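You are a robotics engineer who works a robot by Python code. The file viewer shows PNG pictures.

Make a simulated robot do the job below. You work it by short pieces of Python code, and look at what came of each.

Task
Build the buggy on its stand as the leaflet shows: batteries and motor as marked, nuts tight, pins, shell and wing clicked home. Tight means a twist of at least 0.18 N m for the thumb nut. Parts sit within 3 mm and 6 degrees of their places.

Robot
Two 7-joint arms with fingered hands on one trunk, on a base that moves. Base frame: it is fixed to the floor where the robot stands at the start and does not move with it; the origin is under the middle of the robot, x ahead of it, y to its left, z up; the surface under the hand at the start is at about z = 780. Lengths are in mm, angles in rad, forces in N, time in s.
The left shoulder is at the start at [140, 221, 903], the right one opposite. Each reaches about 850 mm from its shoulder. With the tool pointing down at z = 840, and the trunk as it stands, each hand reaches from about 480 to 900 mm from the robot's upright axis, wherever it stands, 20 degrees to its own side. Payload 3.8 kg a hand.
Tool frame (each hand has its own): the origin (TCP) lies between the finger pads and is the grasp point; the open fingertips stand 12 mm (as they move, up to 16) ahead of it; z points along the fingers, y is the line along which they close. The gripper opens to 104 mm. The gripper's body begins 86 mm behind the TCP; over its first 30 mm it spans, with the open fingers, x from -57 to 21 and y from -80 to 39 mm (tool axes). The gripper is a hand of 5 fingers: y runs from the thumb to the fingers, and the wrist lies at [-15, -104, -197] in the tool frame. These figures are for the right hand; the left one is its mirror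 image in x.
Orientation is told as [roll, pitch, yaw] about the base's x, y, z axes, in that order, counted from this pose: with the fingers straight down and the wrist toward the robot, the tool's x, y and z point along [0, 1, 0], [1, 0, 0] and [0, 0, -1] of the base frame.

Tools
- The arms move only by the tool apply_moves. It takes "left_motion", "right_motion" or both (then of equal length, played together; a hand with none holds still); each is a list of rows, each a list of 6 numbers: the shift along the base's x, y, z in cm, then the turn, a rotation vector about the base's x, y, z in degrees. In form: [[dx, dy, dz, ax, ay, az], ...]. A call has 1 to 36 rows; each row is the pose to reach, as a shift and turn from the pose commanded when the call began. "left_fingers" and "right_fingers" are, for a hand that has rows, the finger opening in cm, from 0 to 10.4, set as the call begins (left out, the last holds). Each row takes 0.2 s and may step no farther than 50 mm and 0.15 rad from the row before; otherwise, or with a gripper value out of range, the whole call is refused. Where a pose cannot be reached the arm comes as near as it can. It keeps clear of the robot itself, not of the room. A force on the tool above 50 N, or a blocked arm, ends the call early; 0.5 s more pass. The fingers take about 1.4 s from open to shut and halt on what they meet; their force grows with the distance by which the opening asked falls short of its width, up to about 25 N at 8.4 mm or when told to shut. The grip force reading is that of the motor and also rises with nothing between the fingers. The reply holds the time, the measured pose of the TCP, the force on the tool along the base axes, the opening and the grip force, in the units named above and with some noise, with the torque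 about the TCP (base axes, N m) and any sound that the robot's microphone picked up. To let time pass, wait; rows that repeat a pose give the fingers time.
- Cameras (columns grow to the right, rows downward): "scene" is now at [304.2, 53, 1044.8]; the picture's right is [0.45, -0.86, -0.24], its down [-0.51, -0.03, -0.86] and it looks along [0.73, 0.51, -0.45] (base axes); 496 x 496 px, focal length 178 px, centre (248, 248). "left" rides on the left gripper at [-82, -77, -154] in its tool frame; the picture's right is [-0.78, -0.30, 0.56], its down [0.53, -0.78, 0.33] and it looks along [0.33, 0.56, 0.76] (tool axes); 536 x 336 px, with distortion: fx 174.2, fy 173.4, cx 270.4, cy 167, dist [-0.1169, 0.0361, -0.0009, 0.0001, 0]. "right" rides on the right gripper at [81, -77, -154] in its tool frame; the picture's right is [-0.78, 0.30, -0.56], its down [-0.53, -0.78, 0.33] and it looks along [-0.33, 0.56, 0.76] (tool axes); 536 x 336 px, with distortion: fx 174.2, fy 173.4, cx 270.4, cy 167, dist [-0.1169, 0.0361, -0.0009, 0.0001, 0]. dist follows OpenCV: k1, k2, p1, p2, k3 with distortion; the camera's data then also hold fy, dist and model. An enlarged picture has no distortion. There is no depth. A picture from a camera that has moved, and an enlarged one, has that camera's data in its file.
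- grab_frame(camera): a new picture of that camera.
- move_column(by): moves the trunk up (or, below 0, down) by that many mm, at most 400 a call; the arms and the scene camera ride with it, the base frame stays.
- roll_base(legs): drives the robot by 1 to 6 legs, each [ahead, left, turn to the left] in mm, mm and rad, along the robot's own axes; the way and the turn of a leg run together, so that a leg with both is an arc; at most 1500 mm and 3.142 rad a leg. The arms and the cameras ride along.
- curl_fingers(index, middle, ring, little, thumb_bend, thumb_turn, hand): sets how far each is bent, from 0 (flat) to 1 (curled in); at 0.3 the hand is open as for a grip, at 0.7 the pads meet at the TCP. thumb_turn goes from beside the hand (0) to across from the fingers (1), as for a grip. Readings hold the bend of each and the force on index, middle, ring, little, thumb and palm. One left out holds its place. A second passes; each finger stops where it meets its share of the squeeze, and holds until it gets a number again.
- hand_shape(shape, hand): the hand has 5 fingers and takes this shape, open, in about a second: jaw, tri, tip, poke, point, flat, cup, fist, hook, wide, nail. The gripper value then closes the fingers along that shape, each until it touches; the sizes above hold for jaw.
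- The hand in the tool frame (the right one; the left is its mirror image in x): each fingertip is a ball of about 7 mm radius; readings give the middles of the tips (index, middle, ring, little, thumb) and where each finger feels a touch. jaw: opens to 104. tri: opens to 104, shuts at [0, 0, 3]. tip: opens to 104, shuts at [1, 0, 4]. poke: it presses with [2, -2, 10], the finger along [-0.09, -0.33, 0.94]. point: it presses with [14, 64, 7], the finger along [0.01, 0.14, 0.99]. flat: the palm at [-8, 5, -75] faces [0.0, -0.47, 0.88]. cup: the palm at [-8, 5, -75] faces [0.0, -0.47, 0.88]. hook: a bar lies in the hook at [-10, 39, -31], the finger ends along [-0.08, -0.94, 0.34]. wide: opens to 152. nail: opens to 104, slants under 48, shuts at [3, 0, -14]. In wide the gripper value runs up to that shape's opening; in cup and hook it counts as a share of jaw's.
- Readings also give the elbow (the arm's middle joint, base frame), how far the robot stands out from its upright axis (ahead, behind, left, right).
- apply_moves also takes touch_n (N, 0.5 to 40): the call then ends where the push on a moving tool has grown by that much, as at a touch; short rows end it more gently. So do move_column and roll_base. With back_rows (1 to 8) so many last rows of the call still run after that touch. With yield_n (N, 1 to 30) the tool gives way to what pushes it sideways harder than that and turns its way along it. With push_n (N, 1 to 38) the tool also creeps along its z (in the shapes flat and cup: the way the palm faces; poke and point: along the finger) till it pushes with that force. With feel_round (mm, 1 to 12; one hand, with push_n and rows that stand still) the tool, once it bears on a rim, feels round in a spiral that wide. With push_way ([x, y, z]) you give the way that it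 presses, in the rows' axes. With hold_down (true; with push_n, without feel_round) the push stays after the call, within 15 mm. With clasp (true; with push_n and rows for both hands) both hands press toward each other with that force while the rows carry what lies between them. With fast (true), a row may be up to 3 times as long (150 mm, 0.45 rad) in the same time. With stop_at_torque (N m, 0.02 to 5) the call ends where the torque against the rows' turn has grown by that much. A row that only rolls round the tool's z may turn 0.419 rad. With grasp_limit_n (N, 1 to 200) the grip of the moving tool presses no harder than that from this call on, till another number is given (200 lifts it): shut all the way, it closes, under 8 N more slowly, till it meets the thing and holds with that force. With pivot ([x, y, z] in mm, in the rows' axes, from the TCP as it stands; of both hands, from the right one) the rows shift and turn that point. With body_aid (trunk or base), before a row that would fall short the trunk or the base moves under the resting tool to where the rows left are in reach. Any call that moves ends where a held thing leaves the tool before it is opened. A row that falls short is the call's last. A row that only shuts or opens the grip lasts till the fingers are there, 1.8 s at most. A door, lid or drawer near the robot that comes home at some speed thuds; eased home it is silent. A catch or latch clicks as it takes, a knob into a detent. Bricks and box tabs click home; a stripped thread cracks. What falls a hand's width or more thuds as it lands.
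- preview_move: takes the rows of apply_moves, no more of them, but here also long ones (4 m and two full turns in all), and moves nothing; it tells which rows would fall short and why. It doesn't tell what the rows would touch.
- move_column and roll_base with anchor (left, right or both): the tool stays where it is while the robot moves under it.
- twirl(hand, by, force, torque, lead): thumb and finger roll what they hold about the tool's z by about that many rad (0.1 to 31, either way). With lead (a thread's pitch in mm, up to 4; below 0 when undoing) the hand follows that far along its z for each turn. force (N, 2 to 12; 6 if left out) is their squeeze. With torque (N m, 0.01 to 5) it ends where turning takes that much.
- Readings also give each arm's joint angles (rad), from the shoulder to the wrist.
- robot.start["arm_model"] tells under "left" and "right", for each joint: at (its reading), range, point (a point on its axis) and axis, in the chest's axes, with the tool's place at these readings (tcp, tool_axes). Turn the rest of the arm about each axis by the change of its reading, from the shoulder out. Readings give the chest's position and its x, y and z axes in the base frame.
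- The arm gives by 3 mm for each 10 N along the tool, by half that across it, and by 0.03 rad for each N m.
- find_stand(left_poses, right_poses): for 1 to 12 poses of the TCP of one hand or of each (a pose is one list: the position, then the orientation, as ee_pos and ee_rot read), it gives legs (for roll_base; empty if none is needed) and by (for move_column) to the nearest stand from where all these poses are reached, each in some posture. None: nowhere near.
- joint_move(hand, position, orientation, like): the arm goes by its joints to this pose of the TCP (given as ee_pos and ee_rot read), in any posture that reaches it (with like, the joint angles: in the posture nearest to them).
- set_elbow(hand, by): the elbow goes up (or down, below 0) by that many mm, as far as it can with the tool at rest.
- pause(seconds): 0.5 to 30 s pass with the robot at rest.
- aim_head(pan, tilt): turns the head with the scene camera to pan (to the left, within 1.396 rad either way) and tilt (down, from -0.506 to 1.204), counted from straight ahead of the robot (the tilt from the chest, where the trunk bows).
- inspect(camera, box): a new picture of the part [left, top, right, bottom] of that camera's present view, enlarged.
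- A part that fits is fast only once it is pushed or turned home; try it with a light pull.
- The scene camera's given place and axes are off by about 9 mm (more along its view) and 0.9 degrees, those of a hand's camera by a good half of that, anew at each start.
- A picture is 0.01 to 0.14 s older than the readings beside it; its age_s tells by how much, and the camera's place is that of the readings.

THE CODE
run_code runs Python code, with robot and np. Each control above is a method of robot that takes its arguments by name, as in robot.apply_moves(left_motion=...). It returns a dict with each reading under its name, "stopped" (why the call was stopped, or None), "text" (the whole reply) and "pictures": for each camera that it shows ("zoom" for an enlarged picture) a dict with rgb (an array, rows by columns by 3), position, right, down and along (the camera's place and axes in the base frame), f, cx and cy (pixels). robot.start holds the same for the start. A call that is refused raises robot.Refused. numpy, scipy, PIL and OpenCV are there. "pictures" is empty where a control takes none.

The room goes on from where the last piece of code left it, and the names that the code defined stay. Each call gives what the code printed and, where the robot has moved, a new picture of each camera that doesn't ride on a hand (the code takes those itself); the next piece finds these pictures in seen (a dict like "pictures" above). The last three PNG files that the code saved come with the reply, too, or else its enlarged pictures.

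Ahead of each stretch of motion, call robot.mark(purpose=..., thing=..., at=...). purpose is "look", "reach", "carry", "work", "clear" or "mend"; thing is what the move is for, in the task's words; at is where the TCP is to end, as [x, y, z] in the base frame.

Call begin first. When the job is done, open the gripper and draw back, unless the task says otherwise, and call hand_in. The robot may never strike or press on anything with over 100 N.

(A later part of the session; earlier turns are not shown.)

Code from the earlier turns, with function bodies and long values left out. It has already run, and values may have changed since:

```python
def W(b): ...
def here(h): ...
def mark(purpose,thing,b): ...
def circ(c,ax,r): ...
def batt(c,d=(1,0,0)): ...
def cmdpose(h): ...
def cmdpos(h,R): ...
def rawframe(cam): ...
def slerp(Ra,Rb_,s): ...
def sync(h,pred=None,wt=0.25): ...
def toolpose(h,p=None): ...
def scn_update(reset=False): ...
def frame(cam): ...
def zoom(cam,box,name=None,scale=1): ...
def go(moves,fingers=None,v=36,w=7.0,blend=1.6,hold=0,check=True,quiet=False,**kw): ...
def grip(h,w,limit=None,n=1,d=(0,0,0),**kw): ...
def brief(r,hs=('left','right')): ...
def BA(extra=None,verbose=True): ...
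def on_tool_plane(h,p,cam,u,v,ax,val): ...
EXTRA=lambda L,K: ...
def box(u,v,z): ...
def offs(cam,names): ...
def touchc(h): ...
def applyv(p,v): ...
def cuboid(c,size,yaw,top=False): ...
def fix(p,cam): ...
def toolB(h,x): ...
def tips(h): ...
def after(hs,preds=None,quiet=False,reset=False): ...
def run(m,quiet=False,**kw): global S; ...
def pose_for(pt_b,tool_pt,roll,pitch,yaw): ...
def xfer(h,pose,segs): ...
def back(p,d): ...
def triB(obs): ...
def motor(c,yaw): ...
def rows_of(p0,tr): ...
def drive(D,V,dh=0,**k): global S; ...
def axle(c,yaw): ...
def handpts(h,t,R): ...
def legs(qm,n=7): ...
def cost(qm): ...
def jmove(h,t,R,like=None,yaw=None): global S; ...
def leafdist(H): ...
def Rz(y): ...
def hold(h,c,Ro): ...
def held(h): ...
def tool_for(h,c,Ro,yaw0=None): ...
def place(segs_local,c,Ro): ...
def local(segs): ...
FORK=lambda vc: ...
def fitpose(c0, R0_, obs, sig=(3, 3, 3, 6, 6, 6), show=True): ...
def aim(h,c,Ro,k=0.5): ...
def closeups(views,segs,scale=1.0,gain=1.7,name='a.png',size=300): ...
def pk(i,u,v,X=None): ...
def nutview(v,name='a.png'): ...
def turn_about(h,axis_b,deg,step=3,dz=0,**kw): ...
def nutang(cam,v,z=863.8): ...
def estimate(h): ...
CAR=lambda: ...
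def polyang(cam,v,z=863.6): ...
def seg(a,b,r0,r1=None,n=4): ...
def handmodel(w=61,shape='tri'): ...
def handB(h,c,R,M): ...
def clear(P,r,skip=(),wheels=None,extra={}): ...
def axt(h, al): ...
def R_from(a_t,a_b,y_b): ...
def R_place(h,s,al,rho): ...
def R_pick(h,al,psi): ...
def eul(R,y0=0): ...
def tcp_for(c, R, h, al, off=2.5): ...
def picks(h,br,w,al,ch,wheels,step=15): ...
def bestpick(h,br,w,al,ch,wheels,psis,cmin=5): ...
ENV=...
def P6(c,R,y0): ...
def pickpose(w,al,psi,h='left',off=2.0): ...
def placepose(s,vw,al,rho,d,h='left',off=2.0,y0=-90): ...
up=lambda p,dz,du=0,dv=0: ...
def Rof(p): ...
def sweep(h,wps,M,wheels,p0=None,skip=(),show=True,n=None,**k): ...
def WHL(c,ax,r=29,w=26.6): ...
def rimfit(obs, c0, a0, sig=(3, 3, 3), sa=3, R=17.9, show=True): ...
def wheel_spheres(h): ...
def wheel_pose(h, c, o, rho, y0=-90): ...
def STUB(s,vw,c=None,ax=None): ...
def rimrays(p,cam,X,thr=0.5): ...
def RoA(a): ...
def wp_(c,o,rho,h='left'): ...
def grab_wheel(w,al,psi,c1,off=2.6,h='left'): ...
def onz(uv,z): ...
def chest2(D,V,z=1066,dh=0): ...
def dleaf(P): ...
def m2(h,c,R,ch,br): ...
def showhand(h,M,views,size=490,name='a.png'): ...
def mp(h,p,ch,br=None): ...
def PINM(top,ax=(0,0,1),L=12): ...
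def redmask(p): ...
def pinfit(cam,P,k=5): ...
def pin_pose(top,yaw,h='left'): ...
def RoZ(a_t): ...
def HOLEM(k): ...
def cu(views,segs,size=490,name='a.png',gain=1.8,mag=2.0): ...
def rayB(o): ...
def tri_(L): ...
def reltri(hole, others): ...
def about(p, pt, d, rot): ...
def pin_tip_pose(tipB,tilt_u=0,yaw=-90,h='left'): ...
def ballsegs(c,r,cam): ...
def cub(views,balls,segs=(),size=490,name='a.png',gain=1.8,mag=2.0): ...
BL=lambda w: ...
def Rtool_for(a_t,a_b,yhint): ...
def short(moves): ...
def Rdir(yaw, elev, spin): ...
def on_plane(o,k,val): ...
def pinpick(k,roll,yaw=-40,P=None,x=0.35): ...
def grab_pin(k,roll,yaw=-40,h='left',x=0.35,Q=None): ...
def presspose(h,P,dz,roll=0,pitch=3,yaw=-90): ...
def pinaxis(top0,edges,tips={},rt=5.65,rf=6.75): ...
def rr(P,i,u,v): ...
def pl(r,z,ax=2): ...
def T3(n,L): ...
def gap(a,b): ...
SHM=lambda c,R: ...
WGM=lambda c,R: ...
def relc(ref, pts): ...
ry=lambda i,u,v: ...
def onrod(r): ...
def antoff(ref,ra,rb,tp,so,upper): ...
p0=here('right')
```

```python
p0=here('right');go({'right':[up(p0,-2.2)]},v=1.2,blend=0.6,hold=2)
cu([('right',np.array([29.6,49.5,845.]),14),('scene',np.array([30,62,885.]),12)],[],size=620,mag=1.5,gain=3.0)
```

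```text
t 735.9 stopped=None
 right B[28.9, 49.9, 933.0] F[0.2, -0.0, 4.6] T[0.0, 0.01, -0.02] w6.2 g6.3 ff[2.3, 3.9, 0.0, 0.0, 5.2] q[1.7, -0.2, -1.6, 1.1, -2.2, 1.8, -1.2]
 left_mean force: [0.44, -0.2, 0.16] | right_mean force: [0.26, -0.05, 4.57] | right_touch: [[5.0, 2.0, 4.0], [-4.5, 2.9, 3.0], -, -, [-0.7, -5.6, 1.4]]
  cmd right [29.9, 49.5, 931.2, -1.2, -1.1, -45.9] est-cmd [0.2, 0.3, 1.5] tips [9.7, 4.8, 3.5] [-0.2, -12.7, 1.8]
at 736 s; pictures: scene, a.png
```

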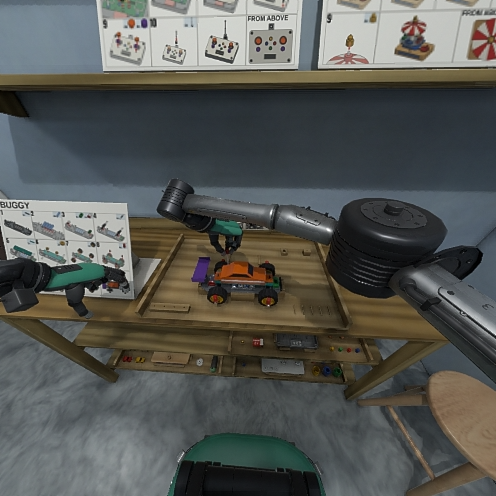

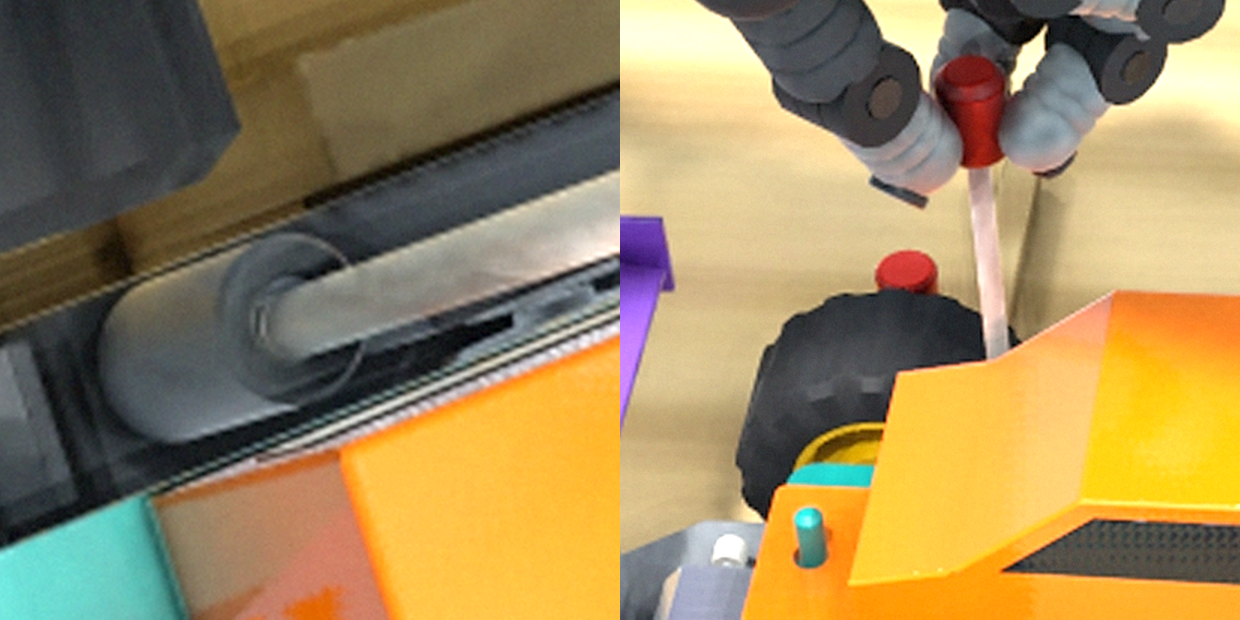

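```python
mark('clear','antenna',up(here('right'),45)[:3])
go({'right':[up(here('right'),1.8)]},v=3,blend=0.5,quiet=True)
grip('right',44,limit=200,n=1)
go({'right':[up(here('right'),42)]},v=14,blend=1.0)
cu([('right',np.array([29.6,49.5,885.]),2.6),('scene',np.array([30,50,900.]),9),('left',np.array([20,60,890.]),3)],[W(np.array([[29,49.7,842],[29,49.7,941]]))],size=620,mag=1.4,gain=2.2)
```

```text
t 738.2 stopped=None
 right B[29.9, 50.5, 933.7] F[-0.1, -0.1, 0.2] T[-0.0, -0.06, 0.0] w45.0 g0.1 ff[0.0, 0.0, 0.0, 0.1, 0.0] q[1.7, -0.2, -1.6, 1.1, -2.2, 1.8, -1.2]
 left_mean force: [-0.1, 0.08, -0.06] | right_mean force: [-0.19, 0.05, 0.56]
  cmd right [30.0, 49.7, 933.1, -1.2, -1.1, -45.9] est-cmd [0.5, 0.2, -0.1] tips [8.7, 29.2, 4.4] [-0.6, -29.5, 3.1]
t 739.4 stopped=None
 right B[29.6, 49.0, 976.7] F[0.3, -0.1, -0.8] T[0.02, 0.01, -0.02] w45.0 g0.0 ff[0.1, 0.1, 0.0, 0.0, 0.1] q[1.8, -0.2, -1.6, 1.1, -2.1, 1.9, -1.2]
  cmd right [29.9, 49.8, 975.1, -1.2, -1.1, -45.9] est-cmd [-0.4, -0.8, 0.7] tips [8.7, 29.2, 4.4] [-0.6, -29.5, 3.1]
at 739 s; pictures: scene, a.png
```

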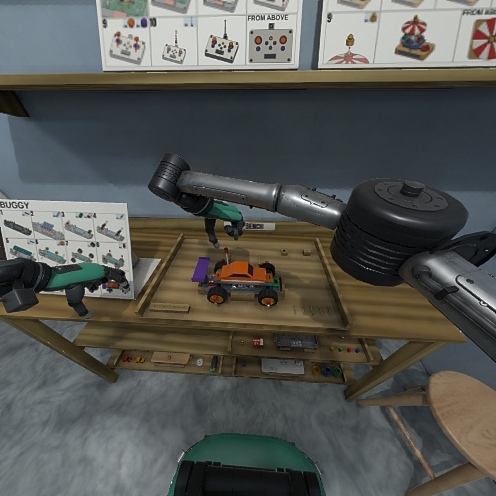

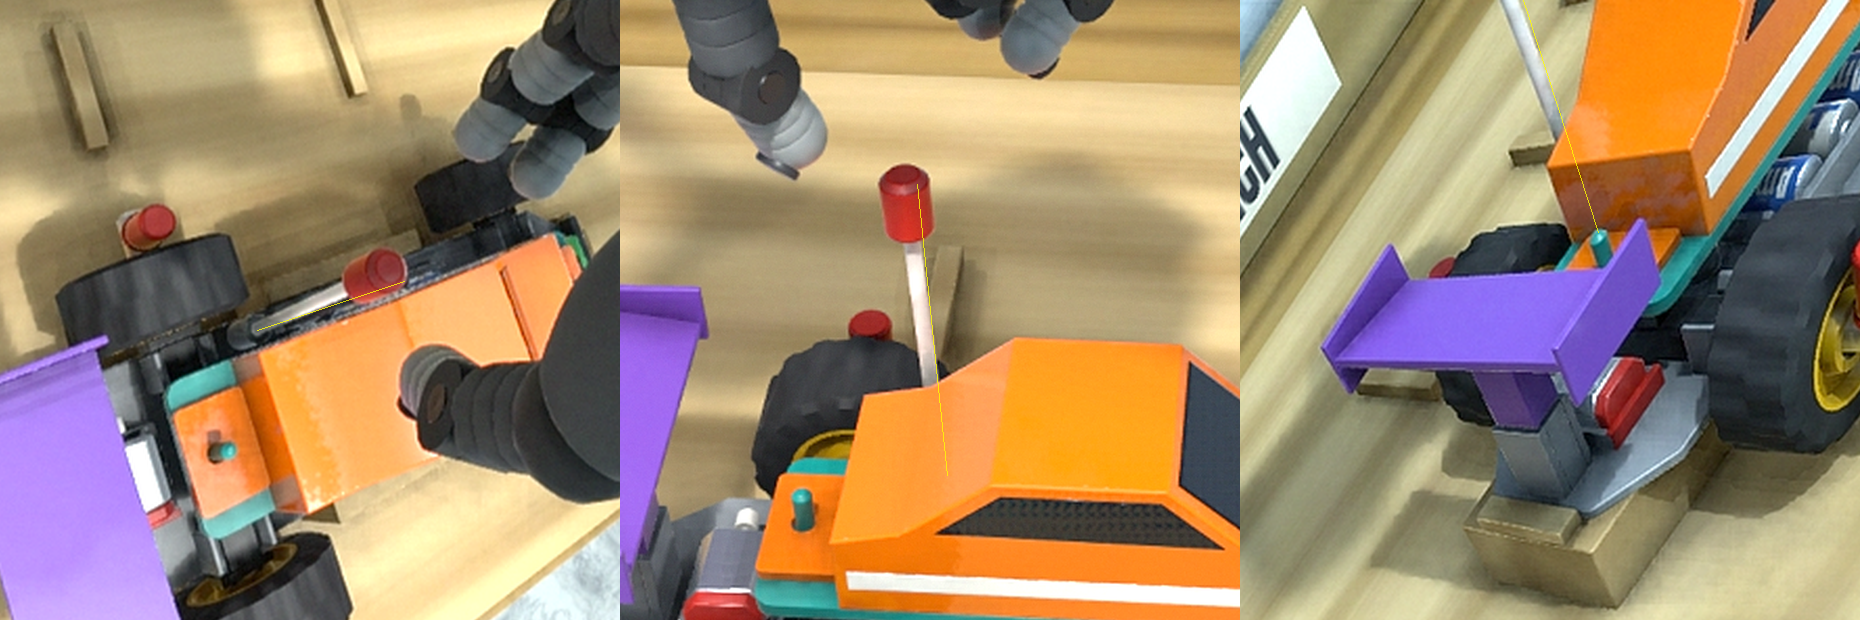

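```python
o=relc({'pinFL':{0:(158,219),1:(870,322)},'peg':{0:(228,451),1:(801,495)}},{'top':{0:(388,267),1:(904,173)},'kb':{0:(362,280),1:(909,229)}})
so=on_plane(pk(0,256,331),2,842.3+o['peg'][2]-866.3);print('socket',so.round(1));d=o['top']-so;print(d.round(1),np.degrees(np.arctan2(np.hypot(*d[:2]),d[2])))
```

```text
pinFL [ 73.2  75.8 854.5]
peg [ -0.5  79.5 865.8]
top [ 33.8  53.2 940.8] [0.27, 0.27]
kb [ 32.7  52.9 924.8] [0.19, 0.19]
socket [ 28.9  50.  841.8]
[ 4.8  3.2 99.1] 3.354116482903326
at 739 s; pictures: none, as the robot has not moved
```

```python
ENV['ant']=[26,41,46,60,842,942]
wr=[np.array([20,-20,990,0,0,-40.]),np.array([-90,-300,950,0,0,-25.])]
b=sweep('right',wr,handmodel(60,'tri'),[],blend=10);print(short({'right':wr}))
assert b[0]>8
mark('clear','buggy',wr[-1][:3])
go({'right':wr},fingers={'right':72},v=34,blend=2)
cu([('scene',np.array([0,10,860.]),4.2)],[],size=990,mag=2.0,gain=1.7,name='a.png')
cu([('scene',np.array([-60,75,835.]),11),('scene',np.array([-20,0,838.]),11),('scene',np.array([-60,-80,835.]),11)],[],size=620,mag=1.3,gain=2.2,name='b.png')
cu([('left',np.array([-10,40,855.]),2.2),('right',np.array([-10,-30,855.]),2.0)],[],size=800,mag=1.7,gain=2.0,name='c.png')
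```

```text
least clearance (31.0, 'ant', 18, [29.0, 45.0, 976.0, -1.0, -1.0, -45.0])
ok
t 742.7 stopped=None
 right B[-91.8, -300.9, 950.4] F[-0.2, -0.2, 0.8] T[0.0, 0.01, -0.01] w68.5 g0.1 ff[0.1, 0.0, 0.0, 0.0, 0.0] q[1.9, 1.4, -1.7, 2.4, -2.2, 1.5, -1.6]
  cmd right [-90.0, -300.0, 950.0, 0.0, 0.0, -25.0] est-cmd [-0.8, -0.7, 0.7] tips [9.1, 42.2, 4.2] [-1.3, -42.6, 2.6]
at 743 s; pictures: scene, a.png, b.png, c.png
```

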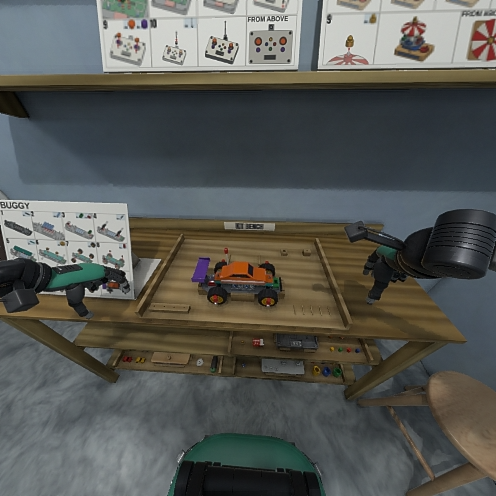

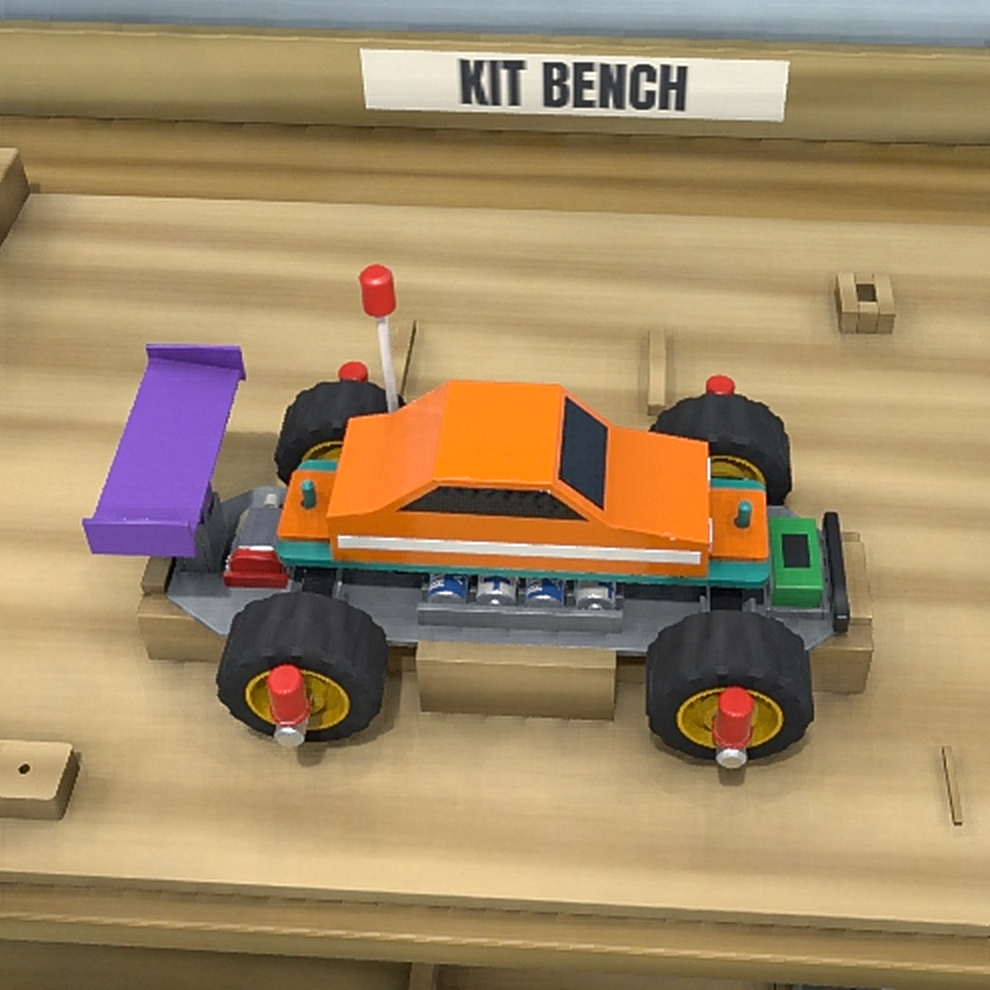

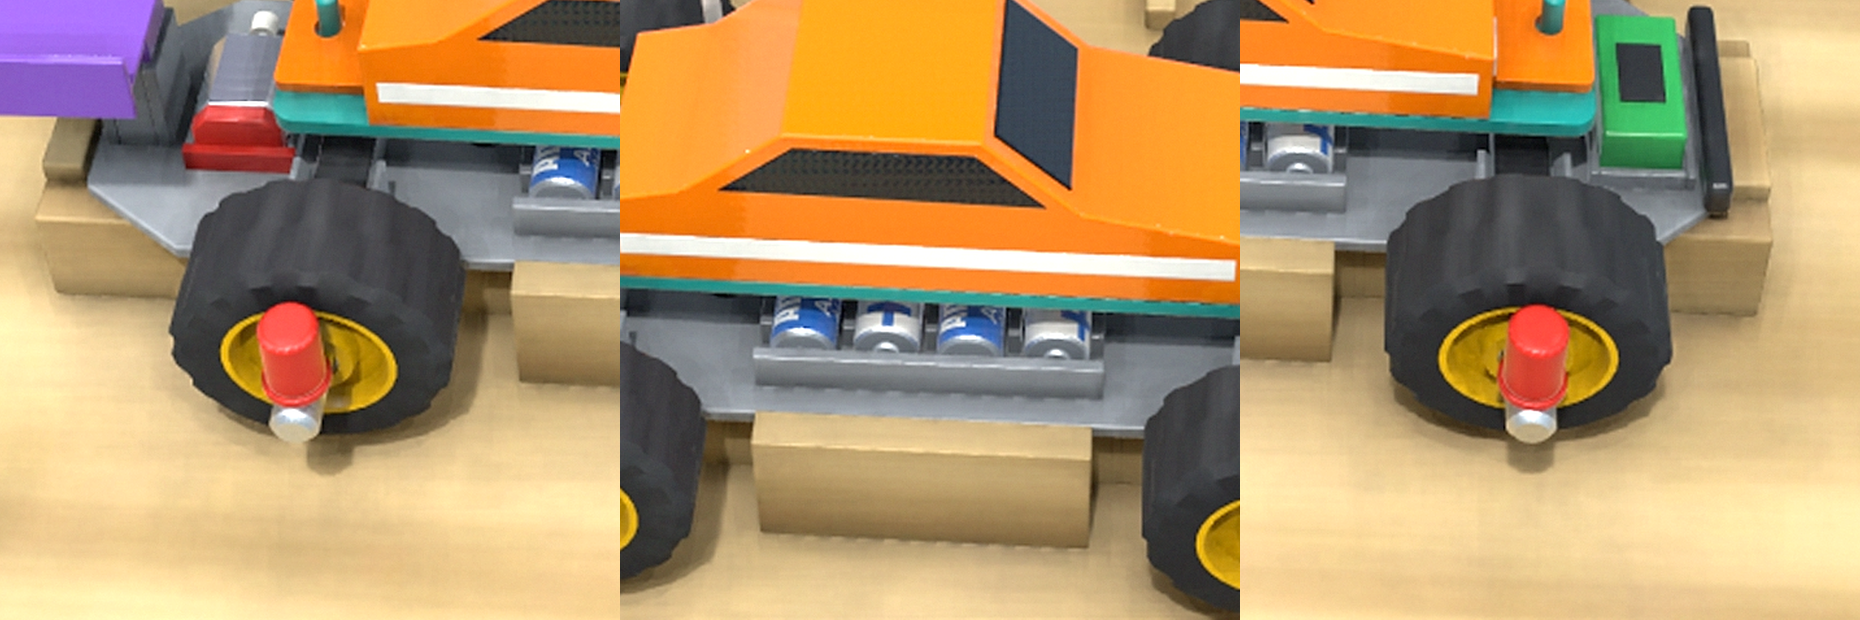

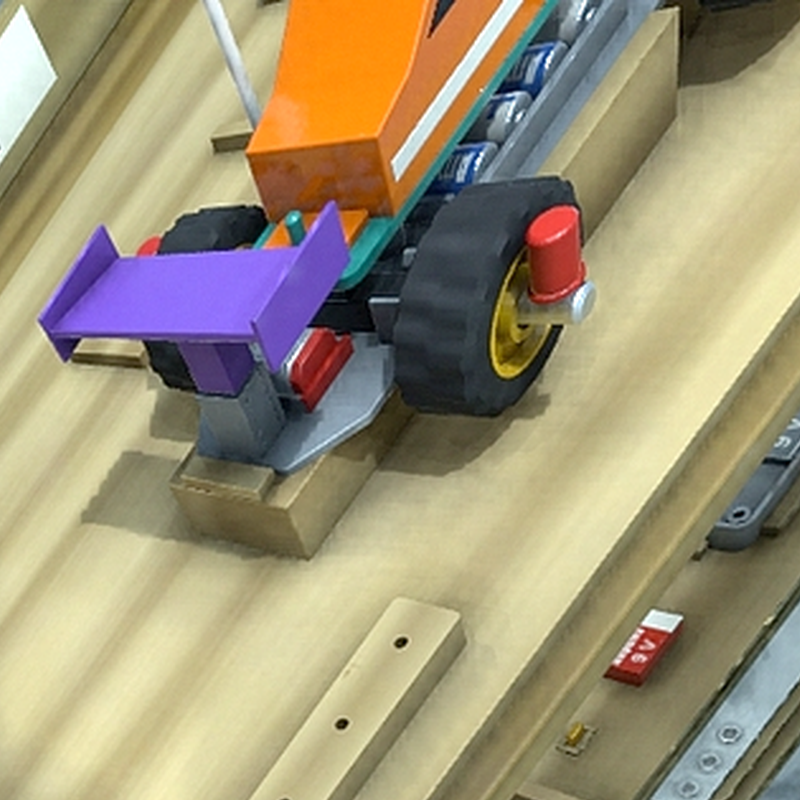

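```python
segs=[]
for (u0,u1,v) in [(-67,-40,75),(-67.5,-40.5,-75),(37,64,75.5),(37.5,64.5,-75)]:
    segs+=[circ(np.array([u,v,831.]),[1,0,0],28.5) for u in(u0,u1)]
segs+=[circ(np.array(P),[0,0,1],5.5) for P in([73.3,76,854.4],[-76.8,74.8,854.4],[-76.2,-74.9,854.4],[73,-74.8,854.4])]
cu([('scene',np.array([-55,75,838.]),13),('scene',np.array([-55,-75,838.]),13),('scene',np.array([50,75,848.]),15),('scene',np.array([50,-75,848.]),15)],segs,size=480,mag=1.1,gain=2.4,name='a.png')
cu([('left',np.array([-55,75,835.]),5)],segs[:2],size=700,mag=1.5,gain=2.4,name='b.png')
```

```text
at 743 s; pictures: a.png, b.png
```

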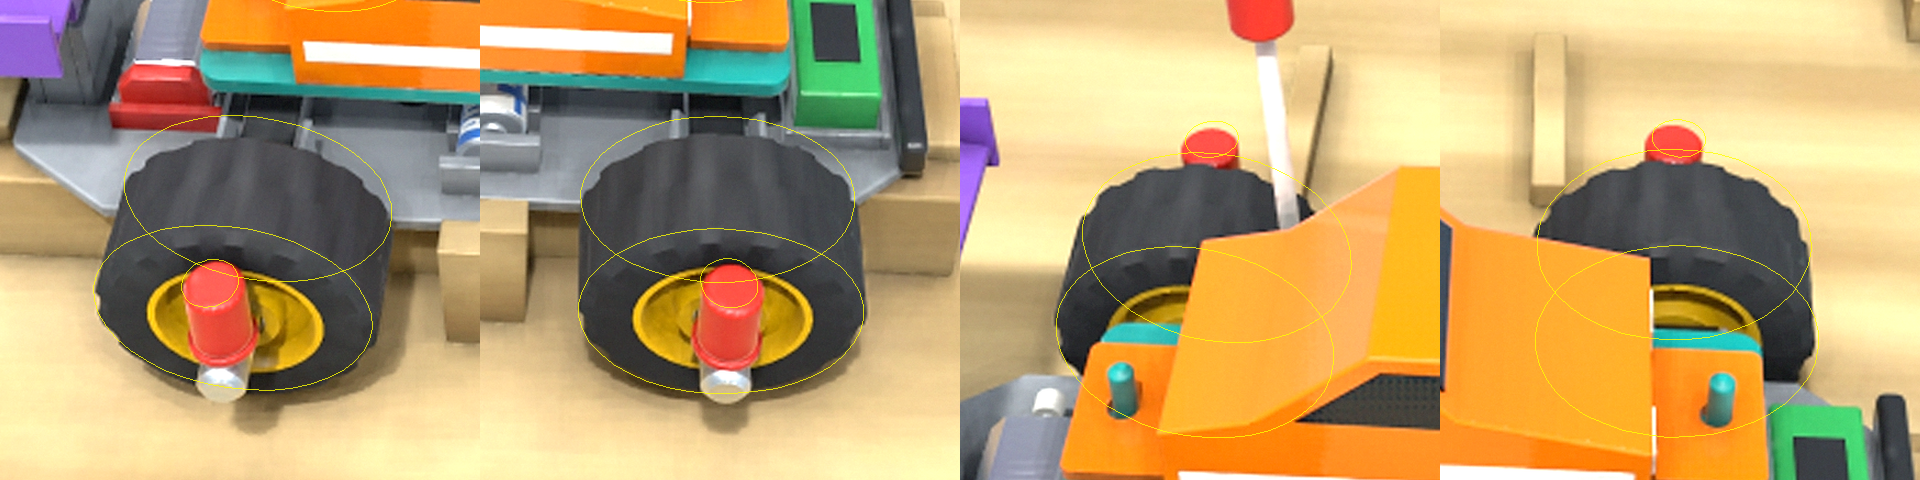

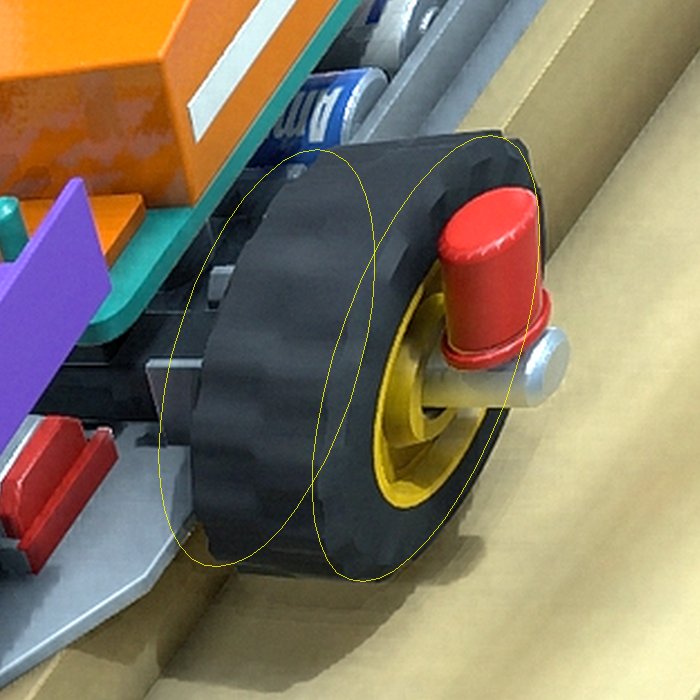

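Request:
hand_in()

```text
Handed in.
```

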